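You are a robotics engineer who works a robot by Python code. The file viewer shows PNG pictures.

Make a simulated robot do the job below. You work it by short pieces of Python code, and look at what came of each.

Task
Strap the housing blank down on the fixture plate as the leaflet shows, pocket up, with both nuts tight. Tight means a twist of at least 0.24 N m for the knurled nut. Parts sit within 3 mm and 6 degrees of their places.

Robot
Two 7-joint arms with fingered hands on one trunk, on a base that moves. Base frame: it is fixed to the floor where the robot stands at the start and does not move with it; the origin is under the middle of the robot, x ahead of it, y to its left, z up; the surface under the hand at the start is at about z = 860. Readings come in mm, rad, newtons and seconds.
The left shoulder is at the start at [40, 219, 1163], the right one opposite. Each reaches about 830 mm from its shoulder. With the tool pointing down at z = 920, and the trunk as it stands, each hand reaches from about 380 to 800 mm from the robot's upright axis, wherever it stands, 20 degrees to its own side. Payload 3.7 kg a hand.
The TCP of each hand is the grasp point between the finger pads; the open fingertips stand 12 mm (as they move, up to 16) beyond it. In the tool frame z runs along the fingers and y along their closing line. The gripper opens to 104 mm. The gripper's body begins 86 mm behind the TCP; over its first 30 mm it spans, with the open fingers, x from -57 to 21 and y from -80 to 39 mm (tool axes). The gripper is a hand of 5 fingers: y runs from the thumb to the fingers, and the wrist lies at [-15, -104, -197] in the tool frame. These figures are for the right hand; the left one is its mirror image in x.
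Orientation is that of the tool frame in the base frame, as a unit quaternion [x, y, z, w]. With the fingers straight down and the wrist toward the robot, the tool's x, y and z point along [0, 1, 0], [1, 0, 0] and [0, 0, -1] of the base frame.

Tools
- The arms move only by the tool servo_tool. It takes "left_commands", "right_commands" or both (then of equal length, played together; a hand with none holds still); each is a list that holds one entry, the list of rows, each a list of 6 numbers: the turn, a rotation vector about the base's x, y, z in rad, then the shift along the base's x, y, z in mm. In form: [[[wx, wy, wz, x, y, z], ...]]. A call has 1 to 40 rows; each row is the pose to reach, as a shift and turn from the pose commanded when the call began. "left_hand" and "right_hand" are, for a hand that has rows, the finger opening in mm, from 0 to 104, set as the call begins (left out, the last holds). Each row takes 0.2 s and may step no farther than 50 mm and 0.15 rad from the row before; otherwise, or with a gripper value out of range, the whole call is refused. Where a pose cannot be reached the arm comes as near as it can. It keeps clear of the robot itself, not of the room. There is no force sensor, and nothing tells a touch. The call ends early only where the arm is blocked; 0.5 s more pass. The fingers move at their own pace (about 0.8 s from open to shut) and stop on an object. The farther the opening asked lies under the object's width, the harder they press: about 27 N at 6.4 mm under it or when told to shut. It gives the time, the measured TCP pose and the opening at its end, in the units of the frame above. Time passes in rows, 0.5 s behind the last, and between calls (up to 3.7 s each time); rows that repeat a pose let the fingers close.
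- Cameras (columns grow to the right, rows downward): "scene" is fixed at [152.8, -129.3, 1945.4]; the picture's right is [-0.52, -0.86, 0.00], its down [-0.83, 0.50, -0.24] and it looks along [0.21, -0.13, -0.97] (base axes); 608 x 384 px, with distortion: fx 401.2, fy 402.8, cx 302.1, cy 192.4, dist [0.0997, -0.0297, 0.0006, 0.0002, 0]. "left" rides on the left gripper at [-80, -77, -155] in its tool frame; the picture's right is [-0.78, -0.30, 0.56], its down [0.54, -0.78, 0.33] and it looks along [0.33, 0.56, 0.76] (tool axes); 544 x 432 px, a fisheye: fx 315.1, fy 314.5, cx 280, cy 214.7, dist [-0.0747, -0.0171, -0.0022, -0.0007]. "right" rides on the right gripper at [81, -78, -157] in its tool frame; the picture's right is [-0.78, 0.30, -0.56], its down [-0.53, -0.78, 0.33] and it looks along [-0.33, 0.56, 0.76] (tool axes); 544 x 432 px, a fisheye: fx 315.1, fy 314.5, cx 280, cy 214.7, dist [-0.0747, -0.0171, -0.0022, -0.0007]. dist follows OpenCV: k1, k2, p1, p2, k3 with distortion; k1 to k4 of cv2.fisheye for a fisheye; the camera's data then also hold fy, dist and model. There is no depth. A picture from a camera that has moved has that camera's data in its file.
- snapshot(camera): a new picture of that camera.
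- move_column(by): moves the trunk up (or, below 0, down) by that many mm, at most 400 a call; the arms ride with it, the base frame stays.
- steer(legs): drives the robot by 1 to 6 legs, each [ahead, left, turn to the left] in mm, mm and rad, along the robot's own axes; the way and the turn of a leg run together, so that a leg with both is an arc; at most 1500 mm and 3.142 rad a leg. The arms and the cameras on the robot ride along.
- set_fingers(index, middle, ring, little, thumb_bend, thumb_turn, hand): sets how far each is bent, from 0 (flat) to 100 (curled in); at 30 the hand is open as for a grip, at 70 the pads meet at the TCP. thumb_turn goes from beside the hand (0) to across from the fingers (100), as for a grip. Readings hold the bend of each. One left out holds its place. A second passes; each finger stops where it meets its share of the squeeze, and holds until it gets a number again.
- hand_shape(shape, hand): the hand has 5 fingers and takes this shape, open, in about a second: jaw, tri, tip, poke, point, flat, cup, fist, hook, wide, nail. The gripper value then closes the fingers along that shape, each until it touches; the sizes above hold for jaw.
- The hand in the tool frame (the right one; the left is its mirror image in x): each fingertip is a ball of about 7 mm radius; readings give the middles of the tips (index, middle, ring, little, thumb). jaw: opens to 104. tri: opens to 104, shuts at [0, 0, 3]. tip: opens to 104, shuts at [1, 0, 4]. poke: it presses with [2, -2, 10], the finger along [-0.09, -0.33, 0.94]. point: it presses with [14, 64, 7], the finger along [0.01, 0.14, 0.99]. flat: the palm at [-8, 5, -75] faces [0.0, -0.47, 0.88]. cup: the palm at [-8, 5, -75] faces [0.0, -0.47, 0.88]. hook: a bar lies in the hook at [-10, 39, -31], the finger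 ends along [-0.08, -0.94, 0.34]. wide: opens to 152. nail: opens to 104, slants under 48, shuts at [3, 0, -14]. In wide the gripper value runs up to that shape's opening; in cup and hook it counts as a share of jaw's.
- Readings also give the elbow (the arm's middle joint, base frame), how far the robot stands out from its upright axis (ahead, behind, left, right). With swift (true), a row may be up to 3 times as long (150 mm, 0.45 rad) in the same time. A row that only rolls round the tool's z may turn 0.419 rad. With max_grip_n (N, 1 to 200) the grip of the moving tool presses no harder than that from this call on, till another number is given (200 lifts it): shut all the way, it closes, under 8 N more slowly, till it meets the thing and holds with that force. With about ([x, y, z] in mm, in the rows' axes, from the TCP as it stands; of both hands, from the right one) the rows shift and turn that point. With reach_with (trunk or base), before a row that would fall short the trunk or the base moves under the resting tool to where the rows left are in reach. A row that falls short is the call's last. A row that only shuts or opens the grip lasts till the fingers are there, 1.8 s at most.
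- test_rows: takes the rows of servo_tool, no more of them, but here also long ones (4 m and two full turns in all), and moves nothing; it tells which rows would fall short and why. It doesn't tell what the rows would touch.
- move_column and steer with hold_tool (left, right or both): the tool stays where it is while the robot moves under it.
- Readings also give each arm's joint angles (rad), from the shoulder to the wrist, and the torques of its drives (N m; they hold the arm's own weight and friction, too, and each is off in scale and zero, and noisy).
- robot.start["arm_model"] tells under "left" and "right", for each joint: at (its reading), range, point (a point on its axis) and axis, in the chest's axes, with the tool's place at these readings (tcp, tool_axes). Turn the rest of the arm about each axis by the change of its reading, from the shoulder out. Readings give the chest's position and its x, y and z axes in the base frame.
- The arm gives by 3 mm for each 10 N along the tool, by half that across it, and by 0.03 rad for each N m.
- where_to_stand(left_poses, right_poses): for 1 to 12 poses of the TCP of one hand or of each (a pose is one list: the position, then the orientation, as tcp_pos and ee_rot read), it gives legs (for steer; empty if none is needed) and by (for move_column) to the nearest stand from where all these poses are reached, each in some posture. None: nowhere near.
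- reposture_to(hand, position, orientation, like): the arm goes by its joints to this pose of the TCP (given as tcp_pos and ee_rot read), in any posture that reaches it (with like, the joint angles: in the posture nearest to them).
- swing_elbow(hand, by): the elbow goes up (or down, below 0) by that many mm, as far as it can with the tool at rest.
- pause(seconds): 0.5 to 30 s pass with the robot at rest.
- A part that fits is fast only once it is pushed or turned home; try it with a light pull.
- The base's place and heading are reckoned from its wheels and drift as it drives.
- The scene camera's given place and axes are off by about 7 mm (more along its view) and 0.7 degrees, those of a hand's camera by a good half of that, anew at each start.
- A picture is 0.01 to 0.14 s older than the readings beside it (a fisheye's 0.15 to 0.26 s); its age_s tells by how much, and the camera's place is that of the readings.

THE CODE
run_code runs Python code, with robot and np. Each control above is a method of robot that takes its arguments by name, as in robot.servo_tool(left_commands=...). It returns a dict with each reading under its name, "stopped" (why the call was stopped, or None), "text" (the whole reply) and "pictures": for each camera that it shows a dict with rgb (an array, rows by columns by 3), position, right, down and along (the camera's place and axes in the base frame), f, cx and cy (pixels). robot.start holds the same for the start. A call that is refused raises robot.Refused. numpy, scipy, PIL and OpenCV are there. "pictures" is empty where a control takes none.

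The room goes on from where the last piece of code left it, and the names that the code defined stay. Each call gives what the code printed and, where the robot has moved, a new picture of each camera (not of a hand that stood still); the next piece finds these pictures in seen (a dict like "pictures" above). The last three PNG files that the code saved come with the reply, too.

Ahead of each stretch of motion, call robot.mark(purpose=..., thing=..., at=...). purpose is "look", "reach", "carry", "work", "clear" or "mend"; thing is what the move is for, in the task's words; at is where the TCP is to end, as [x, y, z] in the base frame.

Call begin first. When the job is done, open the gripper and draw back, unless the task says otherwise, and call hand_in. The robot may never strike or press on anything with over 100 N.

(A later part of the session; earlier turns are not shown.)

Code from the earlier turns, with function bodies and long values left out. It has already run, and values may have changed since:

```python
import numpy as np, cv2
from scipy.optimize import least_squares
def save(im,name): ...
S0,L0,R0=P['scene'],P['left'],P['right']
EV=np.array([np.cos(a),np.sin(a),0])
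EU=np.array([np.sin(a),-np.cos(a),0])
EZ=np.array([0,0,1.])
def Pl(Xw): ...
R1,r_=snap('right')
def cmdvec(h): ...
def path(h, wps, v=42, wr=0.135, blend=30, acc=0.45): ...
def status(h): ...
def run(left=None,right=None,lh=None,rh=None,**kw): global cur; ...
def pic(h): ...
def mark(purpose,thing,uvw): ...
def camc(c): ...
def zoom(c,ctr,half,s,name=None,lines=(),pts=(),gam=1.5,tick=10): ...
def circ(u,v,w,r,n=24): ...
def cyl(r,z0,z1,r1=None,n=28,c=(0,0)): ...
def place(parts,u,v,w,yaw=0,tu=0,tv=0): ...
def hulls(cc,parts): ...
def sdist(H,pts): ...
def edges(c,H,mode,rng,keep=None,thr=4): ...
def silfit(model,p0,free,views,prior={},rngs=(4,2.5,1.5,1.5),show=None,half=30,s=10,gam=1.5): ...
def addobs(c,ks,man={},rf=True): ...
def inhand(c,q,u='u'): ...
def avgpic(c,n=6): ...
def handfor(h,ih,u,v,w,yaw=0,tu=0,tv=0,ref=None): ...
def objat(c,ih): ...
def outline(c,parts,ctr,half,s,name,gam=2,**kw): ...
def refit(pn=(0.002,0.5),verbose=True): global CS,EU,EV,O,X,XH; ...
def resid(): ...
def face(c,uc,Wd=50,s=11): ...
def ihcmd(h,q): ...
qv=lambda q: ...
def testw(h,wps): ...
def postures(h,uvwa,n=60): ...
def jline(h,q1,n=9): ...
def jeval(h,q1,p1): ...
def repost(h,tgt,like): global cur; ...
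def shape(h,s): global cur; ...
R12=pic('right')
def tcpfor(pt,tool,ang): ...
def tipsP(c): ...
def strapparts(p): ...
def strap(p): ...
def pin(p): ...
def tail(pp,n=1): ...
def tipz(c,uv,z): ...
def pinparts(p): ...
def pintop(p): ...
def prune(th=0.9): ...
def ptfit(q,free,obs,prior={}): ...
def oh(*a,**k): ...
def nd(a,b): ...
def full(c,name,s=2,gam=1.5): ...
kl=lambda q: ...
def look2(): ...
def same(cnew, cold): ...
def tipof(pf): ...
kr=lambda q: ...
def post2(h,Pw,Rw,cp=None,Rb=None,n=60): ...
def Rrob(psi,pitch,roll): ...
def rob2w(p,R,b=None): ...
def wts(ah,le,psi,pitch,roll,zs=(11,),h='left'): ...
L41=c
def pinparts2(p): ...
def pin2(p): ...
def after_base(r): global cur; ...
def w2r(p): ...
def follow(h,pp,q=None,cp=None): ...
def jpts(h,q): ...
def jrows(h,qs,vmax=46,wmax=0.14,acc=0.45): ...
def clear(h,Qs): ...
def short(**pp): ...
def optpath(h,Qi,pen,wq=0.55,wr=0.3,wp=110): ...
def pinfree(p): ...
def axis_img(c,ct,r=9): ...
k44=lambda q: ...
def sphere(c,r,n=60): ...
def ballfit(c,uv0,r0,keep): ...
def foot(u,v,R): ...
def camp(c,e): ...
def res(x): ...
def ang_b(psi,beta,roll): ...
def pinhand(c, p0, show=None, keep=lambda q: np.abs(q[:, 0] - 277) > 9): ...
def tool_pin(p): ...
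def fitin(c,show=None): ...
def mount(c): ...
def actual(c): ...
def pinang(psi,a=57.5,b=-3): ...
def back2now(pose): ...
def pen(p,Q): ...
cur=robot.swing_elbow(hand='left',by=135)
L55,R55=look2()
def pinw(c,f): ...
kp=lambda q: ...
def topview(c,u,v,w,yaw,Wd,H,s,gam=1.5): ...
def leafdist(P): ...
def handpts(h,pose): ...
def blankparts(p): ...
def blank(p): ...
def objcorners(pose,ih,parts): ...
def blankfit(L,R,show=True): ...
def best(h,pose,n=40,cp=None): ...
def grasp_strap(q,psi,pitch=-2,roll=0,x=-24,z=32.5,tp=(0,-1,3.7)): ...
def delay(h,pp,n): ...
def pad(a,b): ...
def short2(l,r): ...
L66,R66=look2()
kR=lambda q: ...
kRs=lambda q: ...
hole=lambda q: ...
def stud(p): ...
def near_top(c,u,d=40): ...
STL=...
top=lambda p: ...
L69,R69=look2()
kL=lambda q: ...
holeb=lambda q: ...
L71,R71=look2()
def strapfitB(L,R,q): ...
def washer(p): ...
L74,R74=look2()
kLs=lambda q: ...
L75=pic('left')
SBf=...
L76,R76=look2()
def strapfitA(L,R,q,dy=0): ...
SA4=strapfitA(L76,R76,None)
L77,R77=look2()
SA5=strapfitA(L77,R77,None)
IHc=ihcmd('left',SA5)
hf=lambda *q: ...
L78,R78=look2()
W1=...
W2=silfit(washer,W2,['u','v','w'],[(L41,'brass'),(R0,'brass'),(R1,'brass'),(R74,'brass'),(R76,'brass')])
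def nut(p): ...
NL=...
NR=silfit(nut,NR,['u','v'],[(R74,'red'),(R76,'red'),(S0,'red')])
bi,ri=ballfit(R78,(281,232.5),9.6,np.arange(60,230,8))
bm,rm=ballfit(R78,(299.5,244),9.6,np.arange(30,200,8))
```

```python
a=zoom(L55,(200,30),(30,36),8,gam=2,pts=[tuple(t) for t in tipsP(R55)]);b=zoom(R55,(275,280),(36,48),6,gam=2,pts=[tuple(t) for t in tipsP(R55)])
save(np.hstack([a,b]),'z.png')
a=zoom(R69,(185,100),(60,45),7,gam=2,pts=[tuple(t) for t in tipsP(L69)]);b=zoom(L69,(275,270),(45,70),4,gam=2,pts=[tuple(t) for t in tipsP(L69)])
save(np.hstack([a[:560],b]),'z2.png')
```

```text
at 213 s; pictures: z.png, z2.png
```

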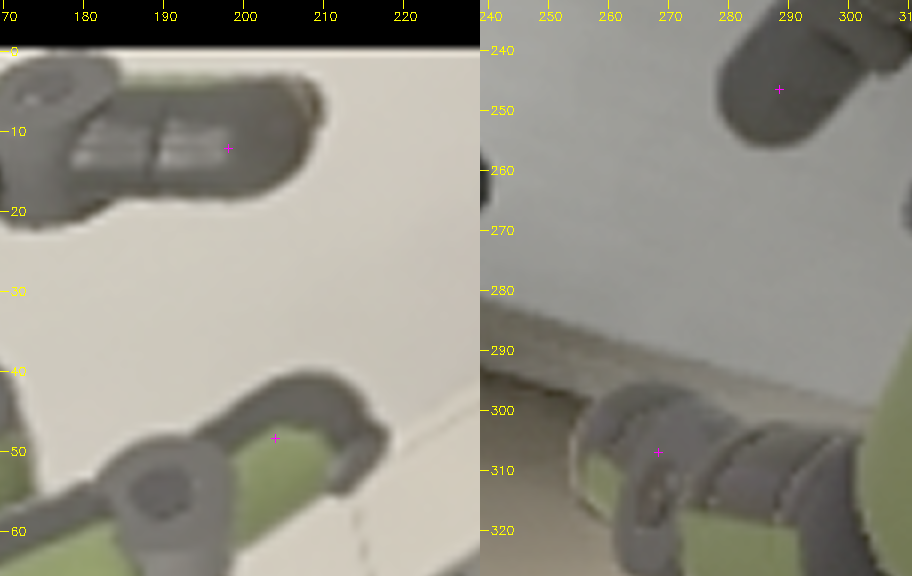

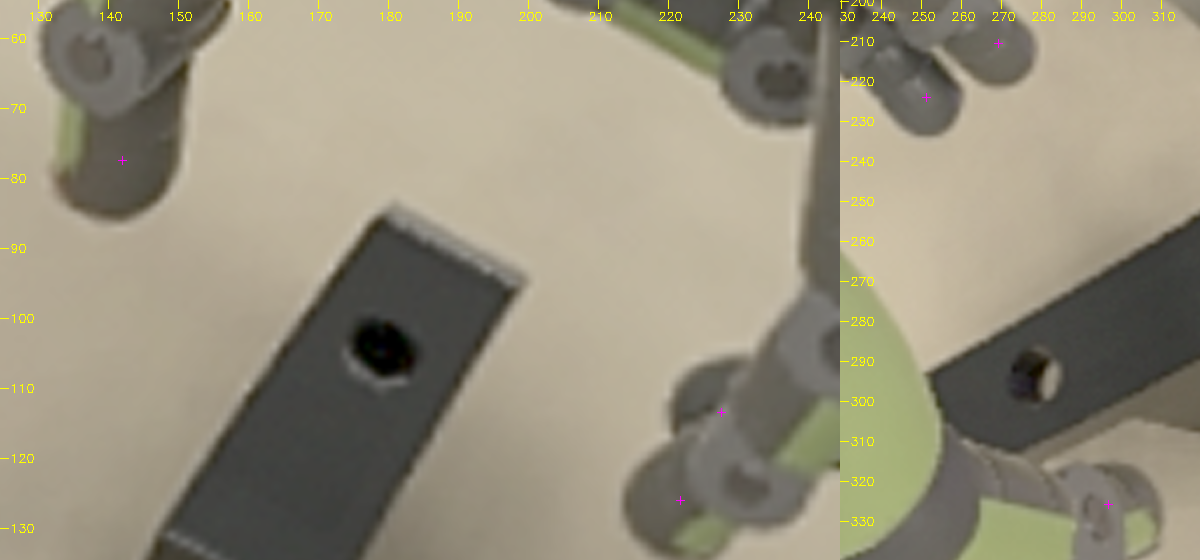

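```python
cl=cmdvec('left')
gNL=tcpfor((NL['u'],NL['v'],-27),(-0.5,0.3,3.8),(-92,-2,0))
ppl=np.vstack([[cl]*2,path('left',[dict(p=cl+[0,0,58,0,0,0],v=28),(-60,20,100,-35,-2,0),(-260,58,70,-82,-2,0),dict(p=gNL+[0,0,48,0,0,0],v=30)],blend=35)])
addobs(R78,[],{},rf=False) if 0 else None
p_,Ra=actual(R78);er=Pl(p_)-cmdvec('right')[:3];print(er)
TW=np.array([0.5,0.2,4.3])
gW=tcpfor((W1['u'],W1['v'],-18.7),TW,(65,-2,0));gW[:3]-=er
ppr=delay('right',path('right',[gW],v=16),len(ppl)-7)
print(len(ppl),len(ppr),short2(ppl,ppr))
mark('reach','washer',gW)
run(left=tail(ppl),right=ppr,lh=50,rh=38)
L79,R79=look2();print(R79['tips'][[0,1,4]])
addobs(R79,['FR','BR'],{},rf=False);addobs(L79,['FL','BL','bl','bc','fl'],{},rf=False);refit(verbose=False);M=np.c_[EU,EV,EZ]
Wa=silfit(washer,W1,['u','v','w'],[(R79,'brass',lambda q:q[:,1]<285)],show='z.png',half=50,s=9,gam=2,prior={'w':1.5});print(inhand(R79,Wa)[0])
Wb=silfit(washer,W2,['u','v','w'],[(R79,'brass')],prior={'w':1.5})
```

```text
[-1.66 -0.72 -0.98]
19 17 ['every row is in reach']
t 217.5 rows 20 stopped None
["left joints allow a turn about the tool's z of: [1.92, -3.84]", "right joints allow a turn about the tool's z of: [3.491, -2.094]"]
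left at [-311.51   68.81   24.33] [-92.26  -2.2    0.09] err [ 0.17  2.33 -0.46] [ 0.09 -0.21 -0.26] gap 50.1 elbow [-518. -191.  215.] q [1.304, 0.887, -1.297, 1.307, 2.042, -1.356, -1.274]
right at [350.47 -28.75 -14.57] [64.79 -2.11  0.02] err [-1.62  0.63 -1.14] [ 0.03  0.1  -0.21] gap 36.2 elbow [ 463. -350.  251.] q [1.272, 1.442, -1.515, 1.539, 2.218, -1.052, -1.302]
[[  9.3  26.    4.2]
 [ -7.9  25.9   4.5]
 [  0.  -27.1   3. ]]
{'u': (349.86, 0.28), 'v': (-29.94, 0.54), 'w': (-17.89, 0.8)} n [100] med 0.2
[ 1.13 -0.01  4.12]
{'u': (409.9, 0.08), 'v': (-29.07, 0.36), 'w': (-18.99, 0.53)} n [142] med 0.1
at 218 s; pictures: scene, right, left, z.png
```

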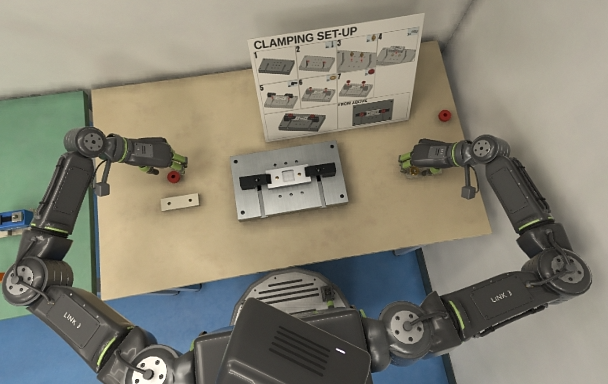

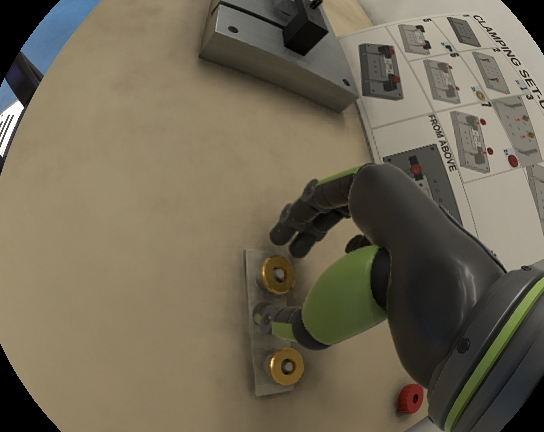

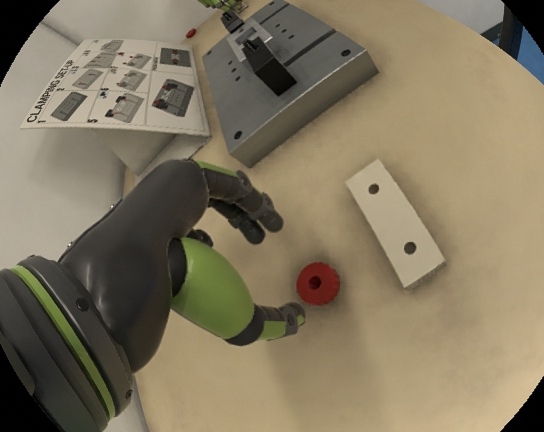

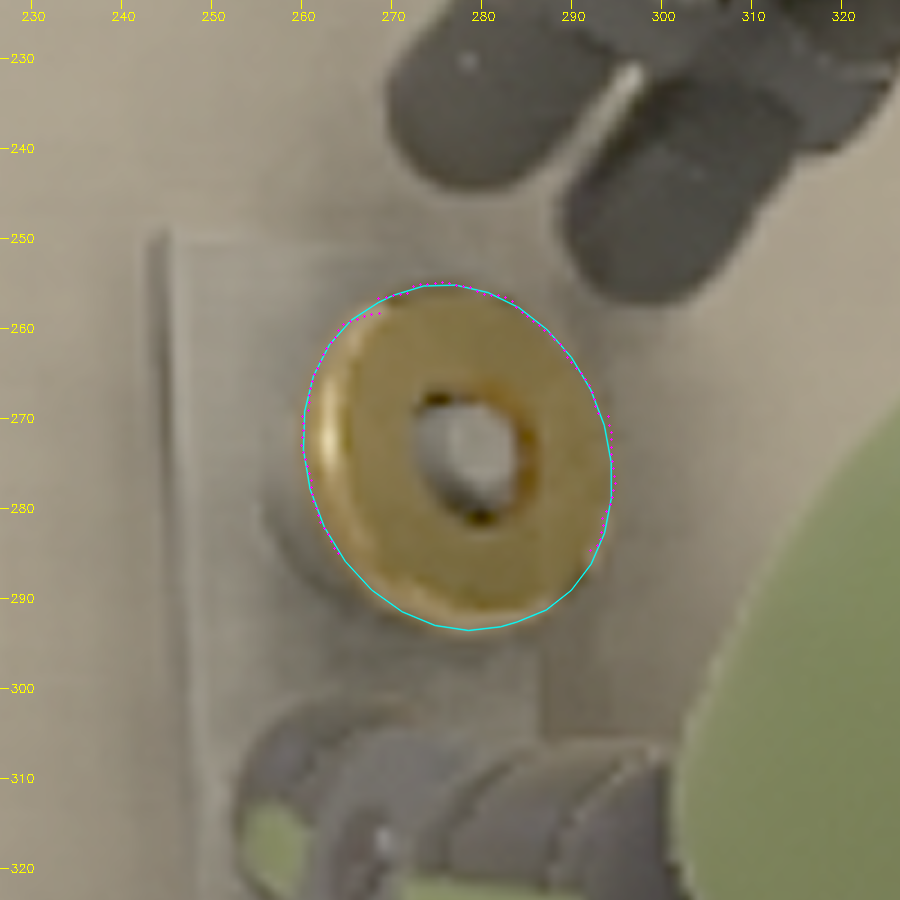

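```python
c0=cmdvec('right')
run(right=[c0],rh=0,max_grip_n=5)
R80=pic('right');avgpic(R80,4);print(R80['tips'][[0,1,4]])
mark('carry','washer',(-82,0,50))
run(right=[c0+[0,0,d,0,0,0] for d in(3,8,15,20,20)])
R81=pic('right');avgpic(R81,4);print(R81['tips'][[0,1,4]])
save(np.hstack([zoom(c,(280,272),(36,46),8,gam=2) for c in(R80,R81)]),'z.png')
```

```text
t 219.0 rows 1 stopped None
["right joints allow a turn about the tool's z of: [3.491, -2.094]"]
right at [351.6  -30.16 -13.33] [64.8  -2.11  0.02] err [-0.55 -0.79  0.06] [ 0.03  0.1  -0.21] gap 16.7 elbow [ 463. -348.  254.] q [1.272, 1.442, -1.515, 1.536, 2.218, -1.052, -1.304]
[[  9.3  18.1   3.9]
 [ -8.3  13.8   3.7]
 [ -0.1 -16.5   2.2]]
t 220.3 rows 5 stopped None
["right joints allow a turn about the tool's z of: [3.491, -2.269]"]
right at [349.52 -29.44   7.17] [64.8  -2.11  0.02] err [-2.64 -0.07  0.56] [ 0.03  0.1  -0.21] gap 16.7 elbow [ 464. -353.  257.] q [1.302, 1.457, -1.485, 1.559, 2.199, -1.096, -1.258]
[[  9.5  17.5   4.2]
 [ -8.3  13.8   3.7]
 [ -0.1 -16.5   2.2]]
at 220 s; pictures: scene, right, z.png
```

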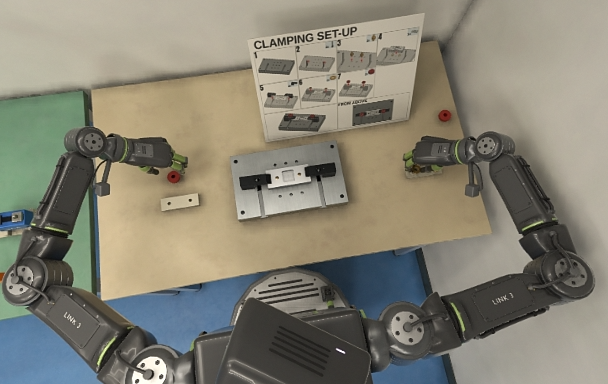

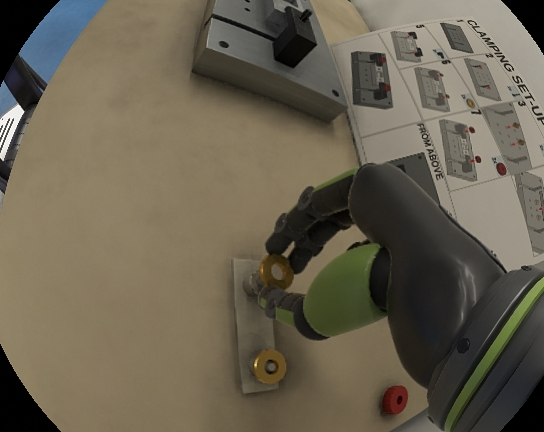

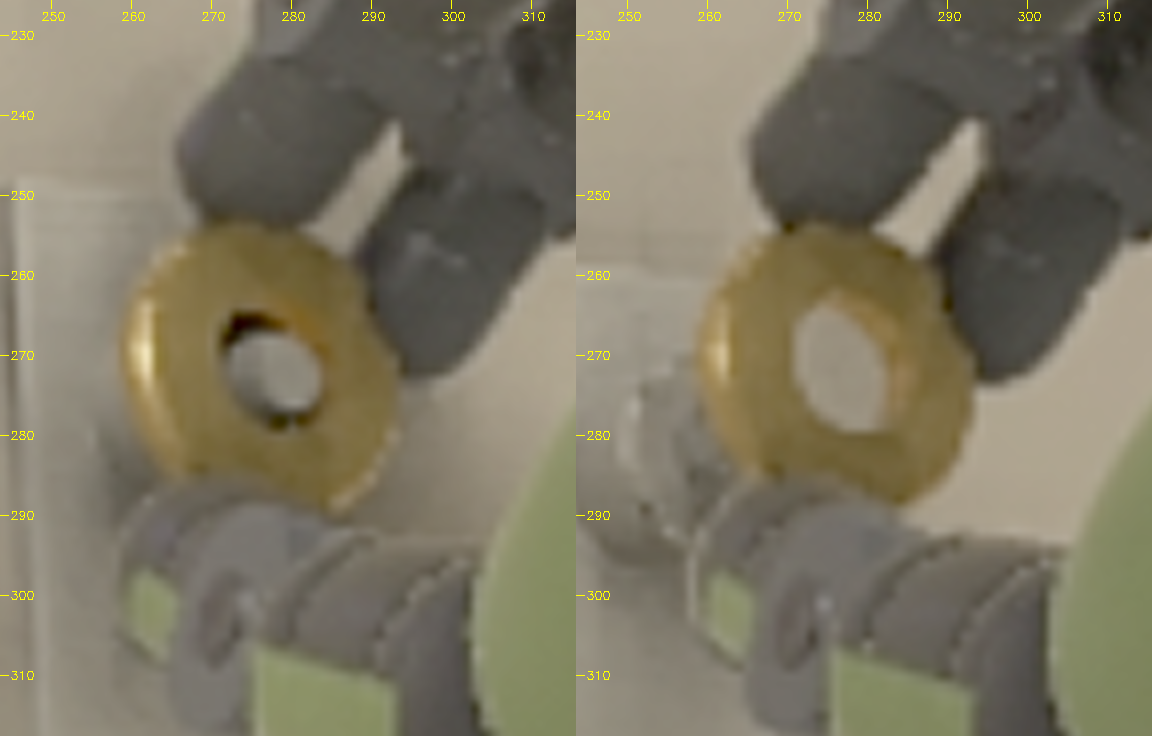

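```python
kW=lambda q:q[:,1]<280
WD=dict(W1);WD.update(R=12.4,t=3.0)
q=dict(WD);q.update(w=-19.3);Wc=silfit(washer,q,['u','v'],[(R80,'brass',kW)]);IHw=inhand(R80,Wc);print(IHw[0])
q.update(objat(R81,IHw));Wc=silfit(washer,q,['u','v'],[(R81,'brass',kW)]);IHw=inhand(R81,Wc);print(IHw[0])
hf=lambda *q:handfor('right',IHw,*q)-[-1.2,0,-0.8,0,0,0]
STL=silfit(stud,STL,['u','v','h'],[(L79,'dark',near_top(L79,-82,6))],prior={'h':0.5,'u':0.5},show='z.png',half=24,s=10,gam=3) if 0 else STL
pp=tail(path('right',[hf(300,-38,52,0),hf(80,-48,76,0),hf(-60,-14,76,0),dict(p=hf(-82.3,0.3,62,0),v=12)],v=38,blend=35,acc=0.35))
print(np.round(pp[:,:3]).tolist());print(short(right=pp))
run(right=pp)
L82,R82=look2();full(R82,'r.png');zoom(L82,(255,45),(40,36),10,'l.png',gam=2.4);
```

```text
{'u': (349.22, 0.12), 'v': (-30.46, 0.08)} n [88] med 0.29
[1.82 1.47 6.16]
{'u': (348.83, 0.1), 'v': (-30.67, 0.08)} n [88] med 0.2
[1.78 1.44 6.16]
[[348.0, -30.0, 11.0], [335.0, -32.0, 25.0], [312.0, -35.0, 47.0], [278.0, -38.0, 61.0], [241.0, -40.0, 66.0], [204.0, -42.0, 70.0], [167.0, -43.0, 74.0], [130.0, -45.0, 78.0], [92.0, -45.0, 81.0], [56.0, -40.0, 83.0], [19.0, -32.0, 83.0], [-17.0, -23.0, 83.0], [-48.0, -14.0, 82.0], [-65.0, -7.0, 77.0], [-73.0, -3.0, 73.0], [-77.0, 0.0, 70.0], [-79.0, 1.0, 69.0], [-79.0, 1.0, 69.0]]
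every row is in reach
t 224.6 rows 18 stopped None
["right joints allow a turn about the tool's z of: [2.793, -2.967]"]
right at [-80.42   1.71  65.67] [64.8  -2.06  0.12] err [-1.59  0.51 -3.22] [-0.11 -0.08 -0.02] gap 16.6 elbow [ 304. -126.  260.] q [1.543, 0.567, -1.56, 1.888, 1.4, -0.904, 0.234]
l.png x0,y0,s 215 9 10
at 225 s; pictures: scene, right, r.png, l.png
```

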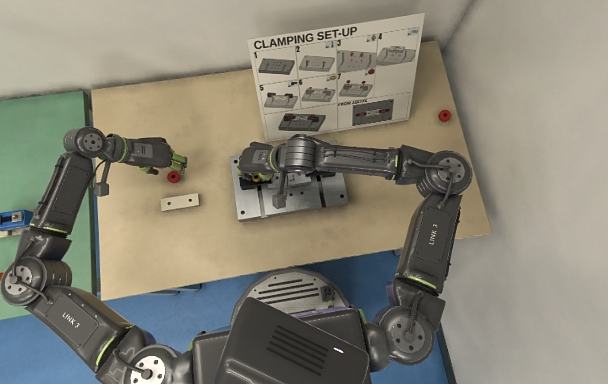

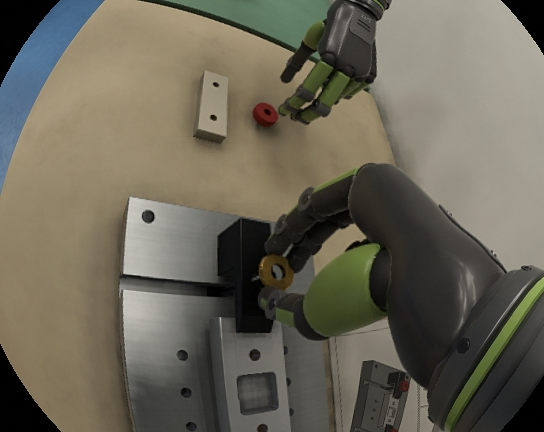

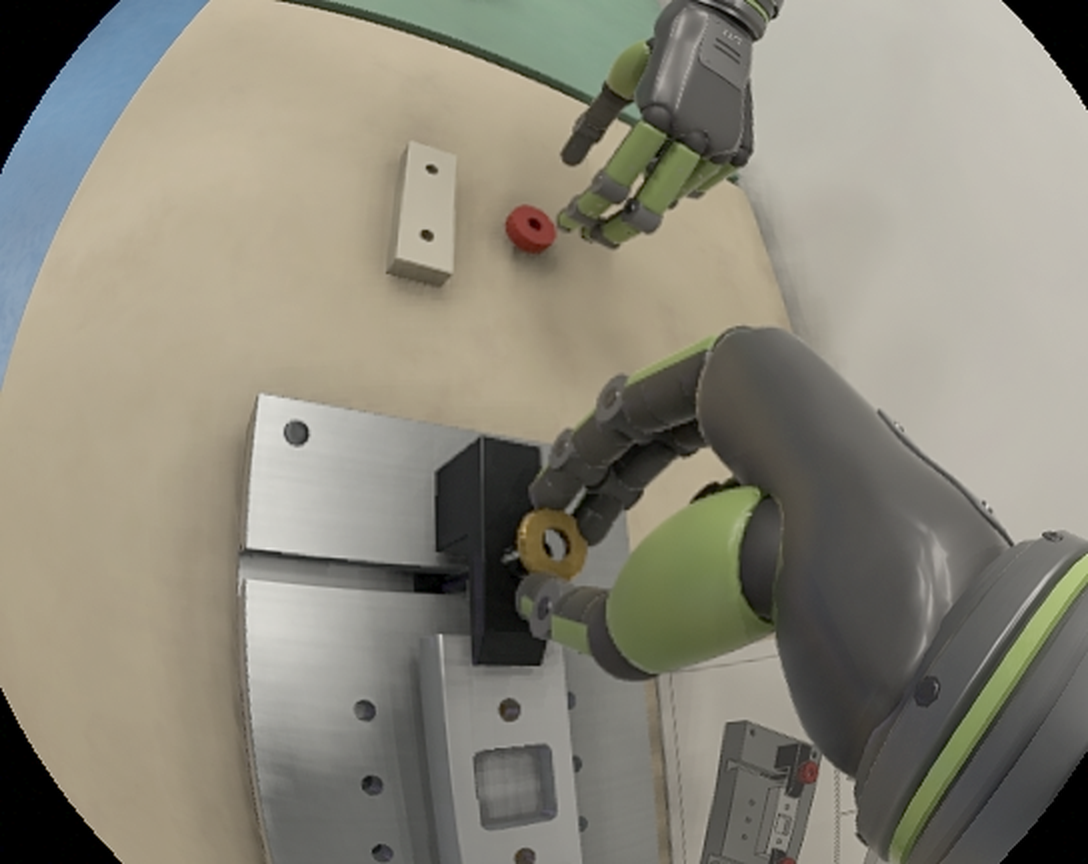

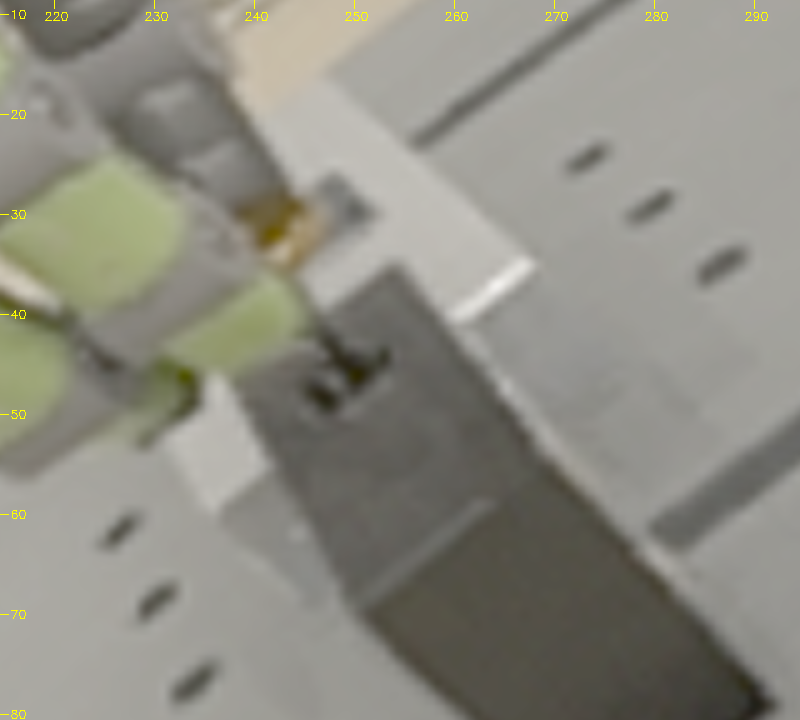

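```python
addobs(R82,['FL','fl','fc'],{},rf=False);addobs(L82,['FL','BL','bl','bc','fl','fc'],{},rf=True);M=np.c_[EU,EV,EZ]
q=dict(WD);q.update(objat(R82,IHw));print({k:round(float(q[k]),2) for k in('u','v','w','tu','tv')})
Wd_=silfit(washer,q,['u','v'],[(R82,'brass',kW)]);print(inhand(R82,Wd_)[0])
ln=[circ(Wd_['u'],Wd_['v'],Wd_['w'],5.2),circ(Wd_['u'],Wd_['v'],Wd_['w']+3,5.2),circ(*top(STL),4.3)]
a=outline(R82,washer(Wd_),(272,274),(28,26),12,None,gam=2.4,lines=ln);b=zoom(R82,(272,274),(28,26),12,gam=2.8);save(np.hstack([a,b]),'z.png')
a=outline(L79,stud(STL)[:1],(247,42),(20,18),14,None,gam=2.8);b=outline(L75,stud(STL)[:1],(313,22),(20,18),14,None,gam=2.8);save(np.hstack([a,b]),'l.png')
q=dict(SBf);SBf=silfit(strap,q,['u','v','yaw'],[(L79,'dark',lambda q:q[:,1]>50),(R82,'dark',lambda q:(q[:,1]<232)|(q[:,0]<240)&(q[:,1]<280)|(q[:,1]>320))],show='z2.png',half=64,s=5,gam=2)
```

```text
plate [ 429.91 -256.29  895.29   -0.36   29.92   44.97  134.84   71.98    0.14] -20.58 [148.75  89.02] sd [0.18 0.18 0.33]
left [ 0.36 -0.59 -0.12] [  3.78  -0.12 -11.77] sd [0.03 0.03 0.03] [0.26 0.25 0.35]
right [ 0.05  0.35 -0.25] [-0.7  -2.71 -3.33] sd [0.03 0.04 0.03] [0.25 0.27 0.38]
cost 700.9 last noise [ 0.02  0.05 -0.  ] [ 0.1  -0.53  0.38] {'bl': [0.2, -0.1], 'bc': [-0.1, -0.0], 'fl': [0.2, -0.0], 'fc': [0.1, 0.1], 'BL': [-0.0, 0.1], 'FL': [-0.4, -0.1]}
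{'u': -83.55, 'v': 1.15, 'w': 61.16, 'tu': -0.08, 'tv': -0.05}
{'u': (-83.04, 0.14), 'v': (0.51, 0.11)} n [85] med 0.44
[2.14 0.7  6.13]
{'u': (-81.6, 0.05), 'v': (-0.62, 0.06), 'yaw': (-2.28, 0.1)} n [158, 275] med 0.3
at 225 s; pictures: z.png, l.png, z2.png
```

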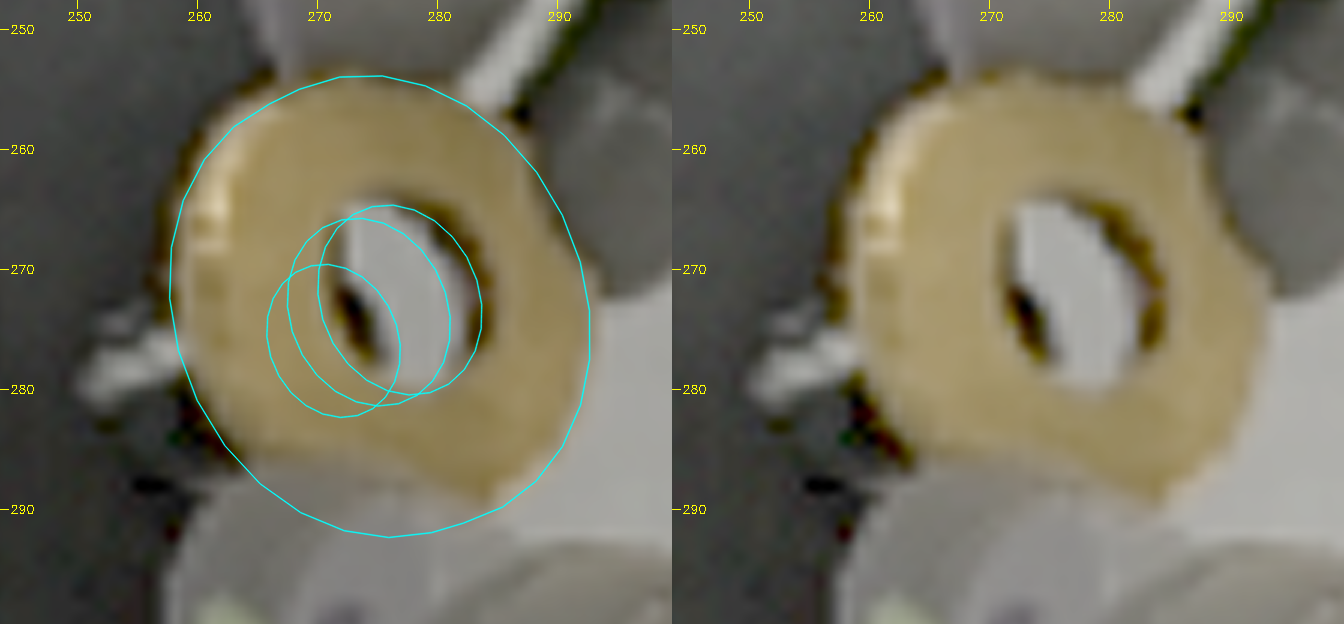

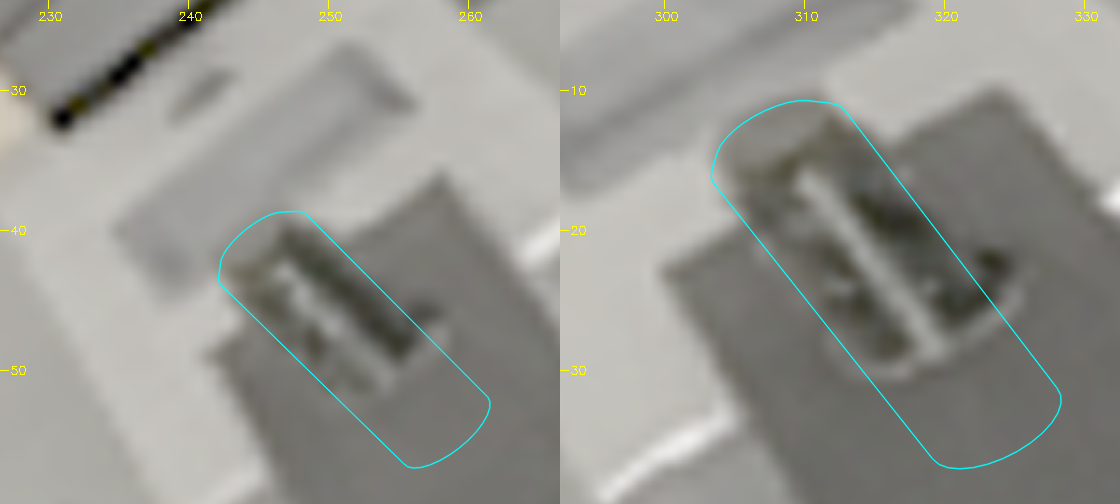

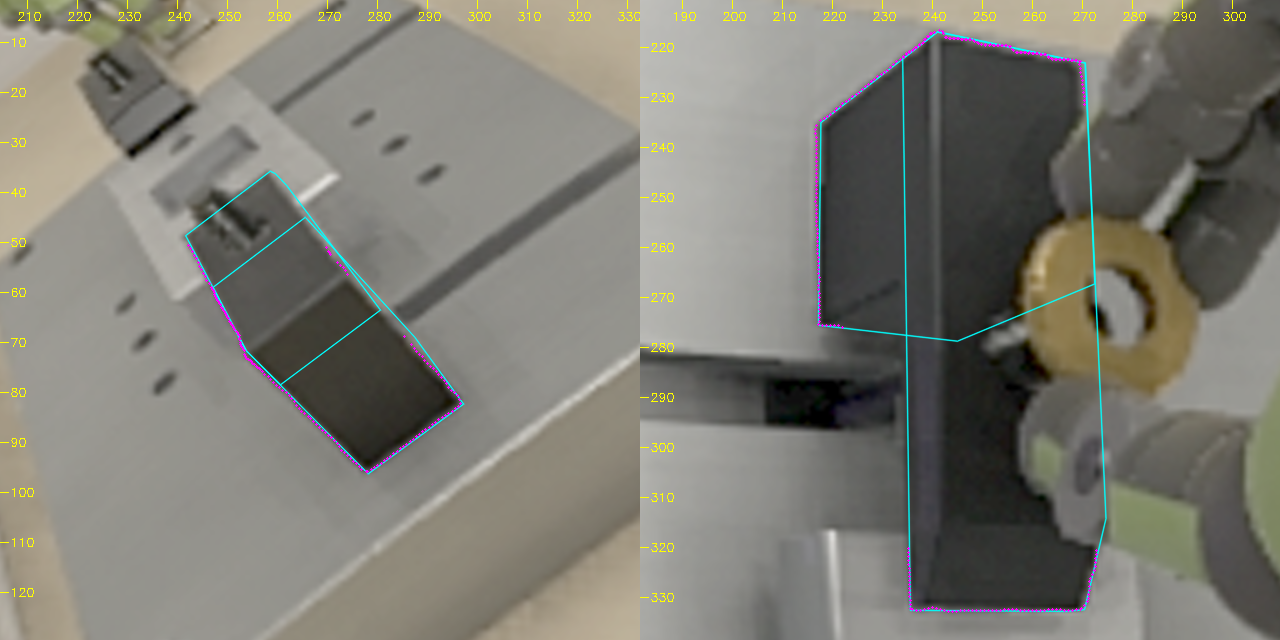

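```python
prune(); refit(verbose=False); M=np.c_[EU,EV,EZ]
c0=cmdvec('right');mark('work','washer',c0+[1.4,-1.2,-12,0,0,0])
run(right=[c0+[1.4,-1.2,-2.6,0,0,0]]*2)
R83=pic('right');avgpic(R83,6);addobs(R83,['FL','fl','fc'],{},rf=False);refit(verbose=False)
q=dict(WD);q.update(objat(R83,IHw));print({k:round(float(q[k]),2) for k in('u','v','w','tu','tv')})
ln=[circ(q['u'],q['v'],q['w'],5.2),circ(q['u'],q['v'],q['w']+3,5.2),circ(-82.2,0.1,57.3,4.3)]
a=outline(R83,washer(q),(272,274),(28,26),12,None,gam=2.4,lines=ln);b=zoom(R83,(272,274),(28,26),12,gam=2.8);save(np.hstack([a,b]),'z.png')
```

```text
drop 45 right (np.float64(3.481702789501128), 'ml')
drop 50 right (np.float64(2.3389123951426143), 'BL')
drop 57 left (np.float64(0.9255476460920136), 'FL')
drop 65 left (np.float64(6.904542403199727), 'bl')
drop 67 left (np.float64(2.615627446600122), 'fl')
drop 69 left (np.float64(2.079074610322067), 'fl')
drop 71 left (np.float64(2.7995896292294447), 'bl')
t 225.1 rows 2 stopped None
["right joints allow a turn about the tool's z of: [2.793, -2.967]"]
right at [-77.86   0.56  63.99] [64.79 -2.11  0.02] err [-0.41  0.54 -2.32] [ 0.01 -0.09 -0.02] gap 16.7 elbow [ 305. -132.  260.] q [1.539, 0.572, -1.562, 1.897, 1.393, -0.901, 0.236]
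{'u': -81.31, 'v': -0.26, 'w': 59.22, 'tu': -0.02, 'tv': -0.05}
at 225 s; pictures: scene, z.png
```

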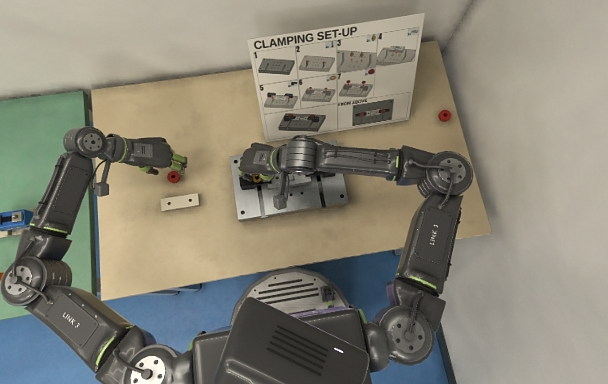

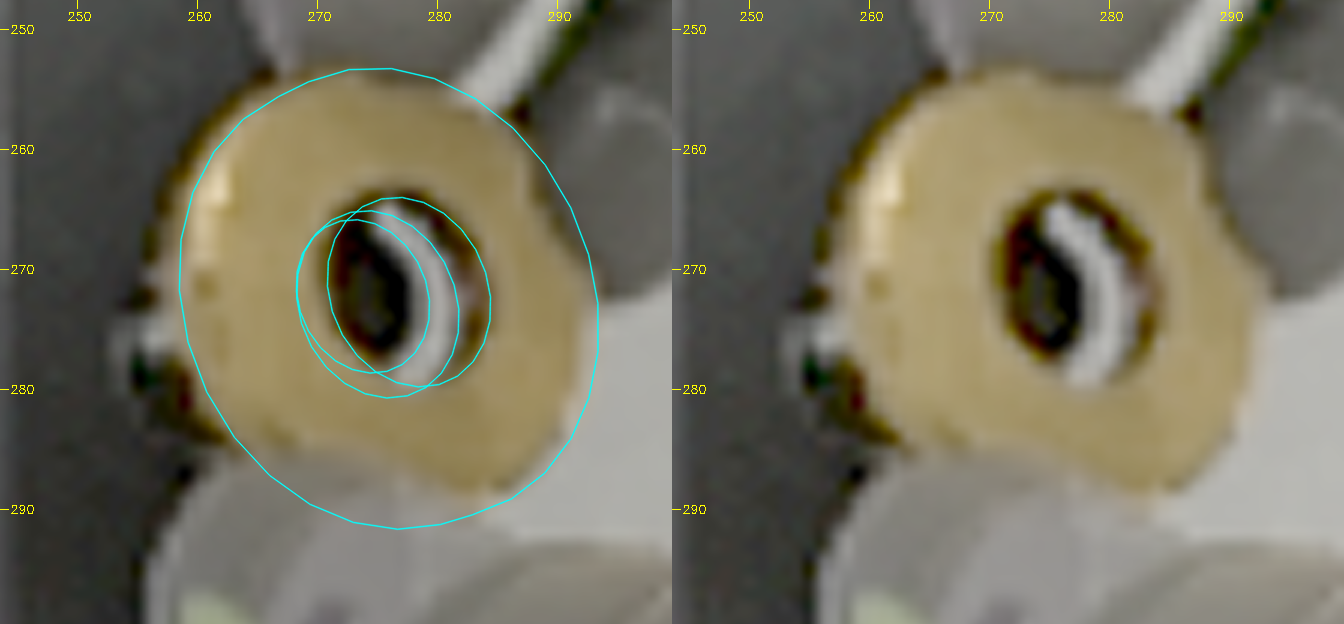

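```python
c0=cmdvec('right')
run(right=[c0+[-0.8,-0.15,d,0,0,0] for d in(-0.8,-3,-5.5,-8,-9,-9)])
R84=pic('right');avgpic(R84,6);addobs(R84,['FL','fl','fc'],{},rf=False);refit(verbose=False)
q=dict(WD);q.update(objat(R84,IHw));print({k:round(float(q[k]),2) for k in('u','v','w','tu','tv')},R84['tips'][[0,1,4]])
ln=[circ(q['u'],q['v'],q['w']+3,5.2),circ(-82.2,0.1,57.3,4.3)]
a=outline(R84,washer(q),(272,274),(28,26),12,None,gam=2.4,lines=ln);b=zoom(R84,(272,274),(28,26),12,gam=2.8);save(np.hstack([a,b]),'z.png')
```

```text
t 226.6 rows 6 stopped None
["right joints allow a turn about the tool's z of: [2.793, -2.967]"]
right at [-80.2   -1.3   56.64] [64.79 -2.11  0.02] err [-1.92 -1.14 -0.72] [ 0.01 -0.09 -0.02] gap 16.0 elbow [ 307. -131.  255.] q [1.524, 0.569, -1.569, 1.895, 1.37, -0.89, 0.243]
{'u': -81.93, 'v': -1.28, 'w': 50.39, 'tu': -0.09, 'tv': -0.01} [[  9.5  17.5   4.2]
 [ -9.5  11.2   2.5]
 [ -1.  -15.3   2.4]]
at 227 s; pictures: scene, right, z.png
```

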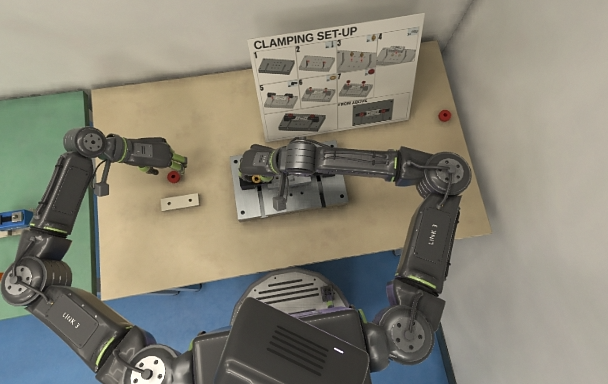

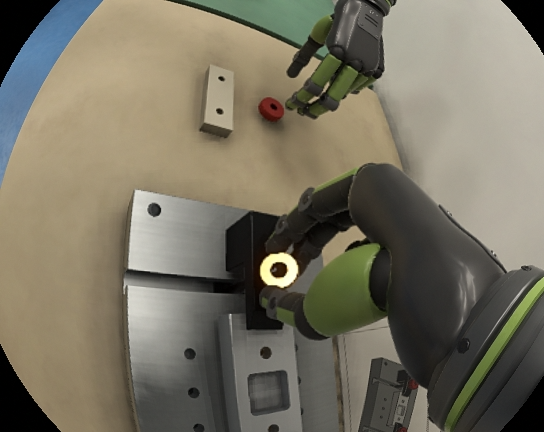

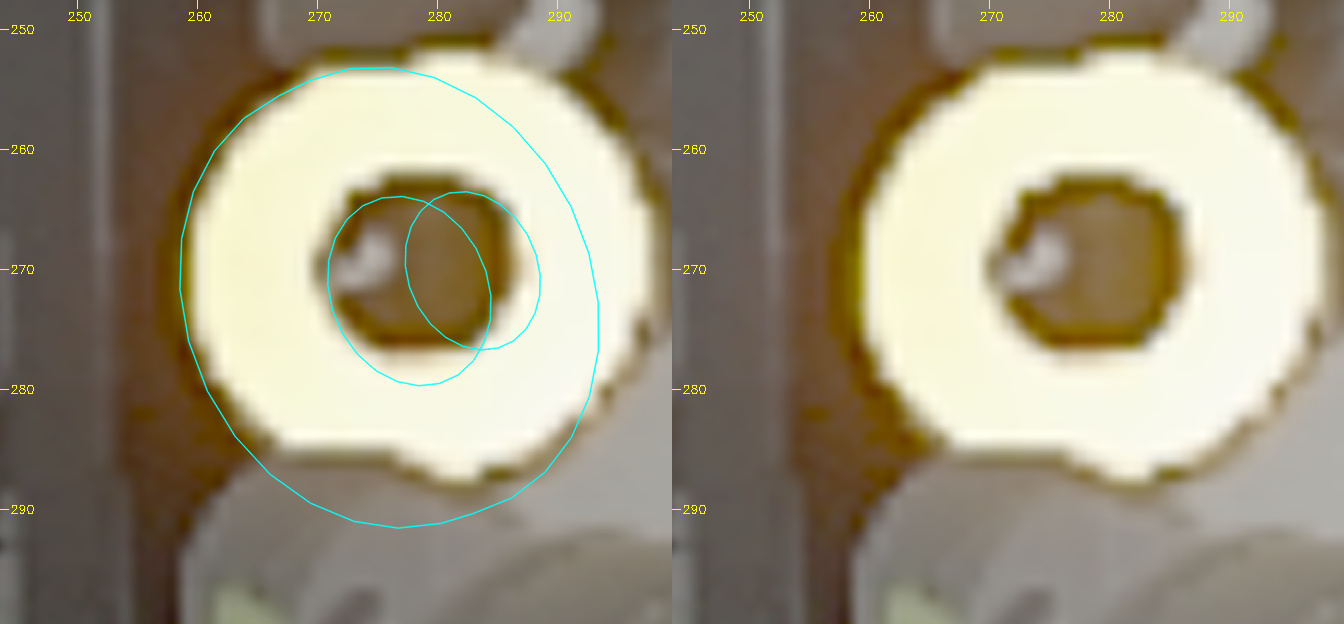

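```python
L84=pic('left');avgpic(L84,8);addobs(L84,['FL','BL','bl','bc','fl','fc'],{},rf=False);refit(verbose=False);M=np.c_[EU,EV,EZ]
q=dict(WD);q.update(u=-82.5,v=-1.5,w=53,tu=25,tv=0,t=3.2)
Wt=silfit(washer,q,['u','v','w','tu','tv'],[(R84,'bright',lambda q:(q[:,1]<283)|(q[:,0]>281))],prior={'w':2},show='z.png',half=30,s=12)
pl_=lambda pts,q:[Pl(p) for p in place([np.array(pts,float)],*qv(q))[0]]
outline(L84,washer(Wt)+stud(dict(STL,v=0.1,tu=0))[:1],(245,40),(26,22),18,'l.png',gam=2.4);zoom(L84,(245,40),(26,22),18,'l2.png',gam=2.4)
hb=np.array(pl_(circ(0,0,0,5.2,8),Wt));print(np.round(hb,1))
```

```text
{'u': (-84.19, 0.28), 'v': (3.43, 0.62), 'w': (47.92, 0.89), 'tu': (40.68, 1.87), 'tv': (-17.56, 1.53)} n [124] med 0.2
l.png [219  18] 18
l2.png x0,y0,s 219 18 18
[[-79.2   2.9  49.4]
 [-81.1   5.8  51.3]
 [-84.7   7.4  51.3]
 [-88.1   6.6  49.3]
 [-89.2   4.   46.5]
 [-87.3   1.   44.5]
 [-83.7  -0.5  44.6]
 [-80.3   0.3  46.6]
 [-79.2   2.9  49.4]]
at 227 s; pictures: z.png, l.png, l2.png
```

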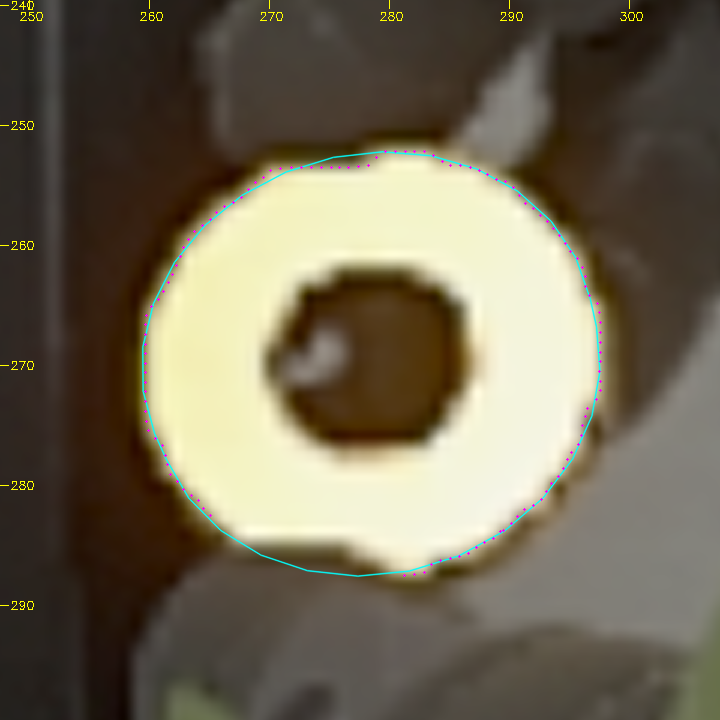

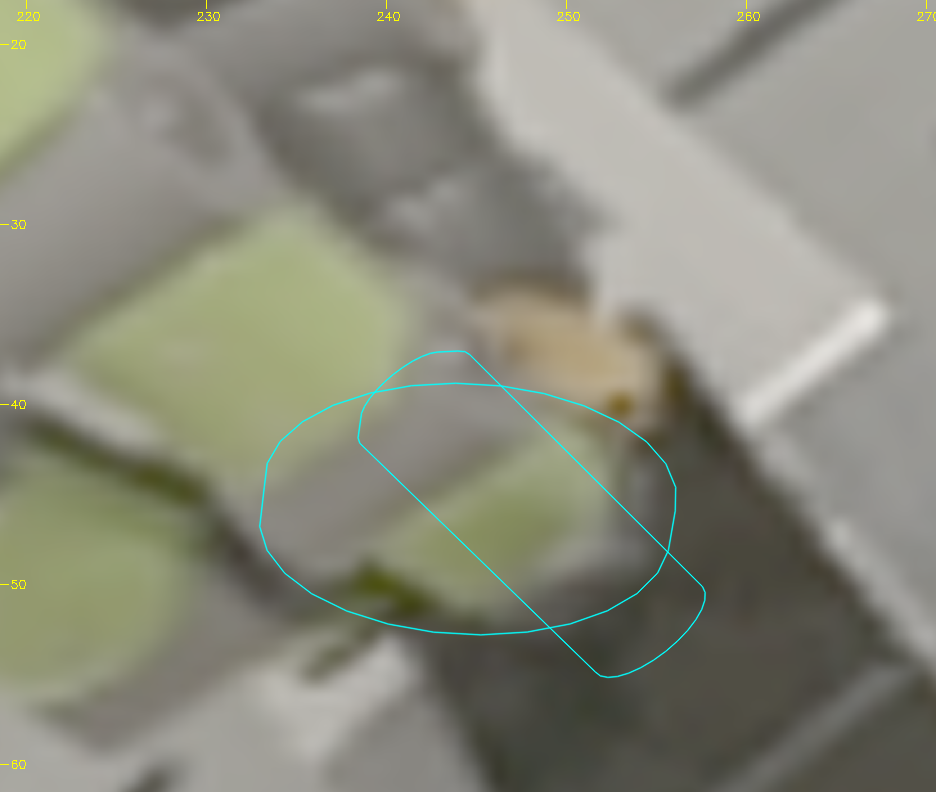

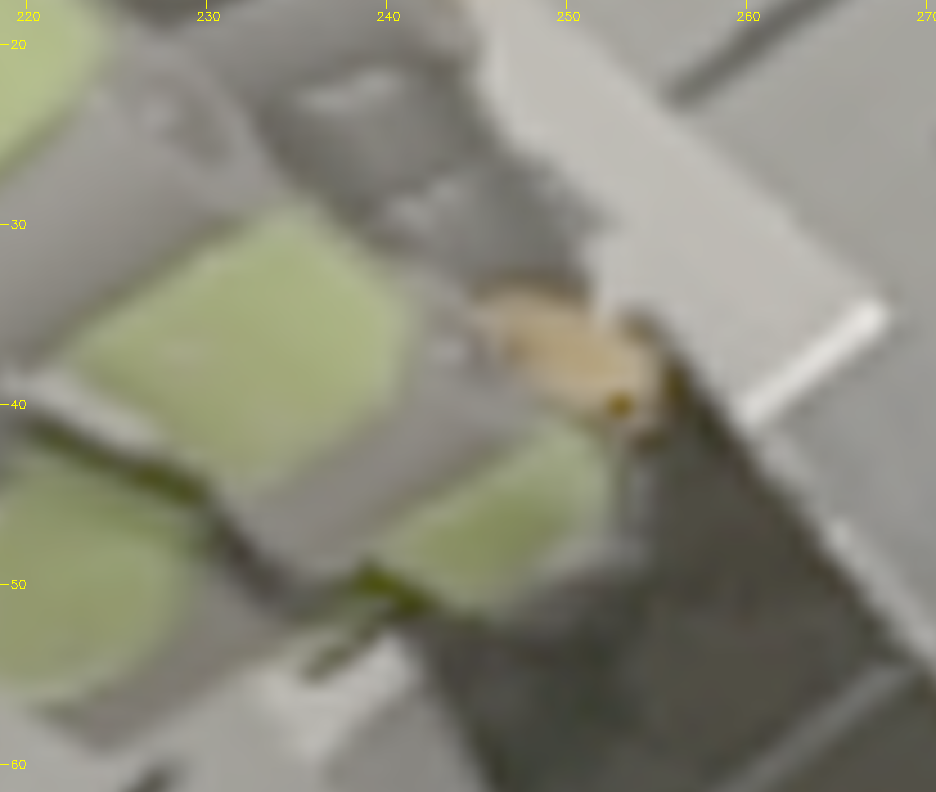

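```python
cR,cL=camc(R84),camc(L84)
eR=edges(R84,hulls(cR,washer(Wt)),'bright',1.5,lambda q:((q[:,1]<283)|(q[:,0]>281))&~((q[:,1]<256)&(q[:,0]<280)))
eL=np.array([(245.5,33.8),(248,33.4),(251,34.3),(253.5,36),(255.2,38.5),(255,41),(254,42.3)])
def res(x):
    q=dict(WD);q.update(zip(['u','v','w','tu','tv'],x[:5]),t=3.2)
    topf=place([cyl(x[5],3.19,3.2)],*qv(q))
    return np.r_[sdist(hulls(cR,topf),eR)/0.8,sdist(hulls(cL,washer(q)),eL)/0.6,(x[5]-12.3)/0.3]
so=least_squares(res,[-82,-2,54,30,-8,12.3],loss='cauchy');print(so.x,so.cost);Wt.update(zip(['u','v','w','tu','tv'],so.x[:5]))
st=stud(dict(STL,v=0.1,tu=0))[:1]
a=outline(L84,washer(Wt)+st,(245,40),(20,20),12,None,gam=2.4);b=outline(R84,washer(Wt)+st,(278,270),(30,30),8,None,gam=2.4,lines=[circ(-82.2,0.1,57.3,4.3)]);save(np.hstack([a,b]),'z.png')
print(np.round(pl_(circ(0,0,0,5.2,8),Wt),1));print([np.round(t,1) for t in tipsP(R84)])
```

```text
[-82.16  -0.81  54.1   39.12  -9.78  12.01] 3.7764633545431794
[[-77.   -1.1  54.9]
 [-78.7   1.8  57. ]
 [-82.5   3.2  57.4]
 [-86.    2.3  55.8]
 [-87.3  -0.5  53.3]
 [-85.6  -3.5  51.2]
 [-81.9  -4.8  50.8]
 [-78.3  -3.9  52.4]
 [-77.   -1.1  54.9]]
[array([-99.7,  -1.5,  53. ]), array([-85.8,  13. ,  54.4]), array([-62. ,  18.4, 118.7]), array([-55.2,  29.4, 123. ]), array([-65.5,  -5.9,  53.5])]
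at 227 s; pictures: z.png
```

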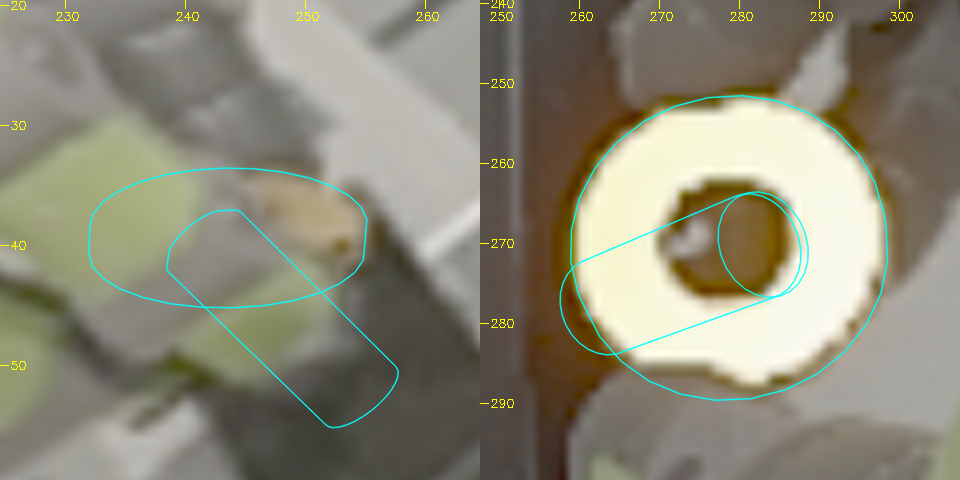

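```python
print(cur['right_bend']);mark('mend','washer',cmdvec('right'))
cur=robot.set_fingers(middle=52,hand='right');print(cur['right_bend'],cur['right_fingertips'],cur['stopped']);status('right')
L85,R85=look2()
a=zoom(L85,(245,40),(20,20),12,gam=2.4);b=zoom(R85,(278,270),(34,30),8,gam=2.2);save(np.hstack([a,b]),'z.png')
```

```text
[62.0, 68.0, 100.0, 100.0, 64.0, 100.0]
[62.0, 65.0, 99.0, 100.0, 64.0, 100.0] [[9.5, 17.5, 4.2], [-11.1, 14.1, 2.9], [-24.4, -5.7, -62.5], [-35.9, -6.9, -67.0], [0.5, -15.1, 2.9]] None
right at [-80.02  -1.29  56.6 ] [64.78 -2.11  0.02] err [-1.79 -1.2  -0.72] [ 0.01 -0.09 -0.02] gap 18.8 elbow [ 307. -131.  255.] q [1.524, 0.569, -1.569, 1.895, 1.372, -0.89, 0.243]
at 228 s; pictures: scene, z.png
```

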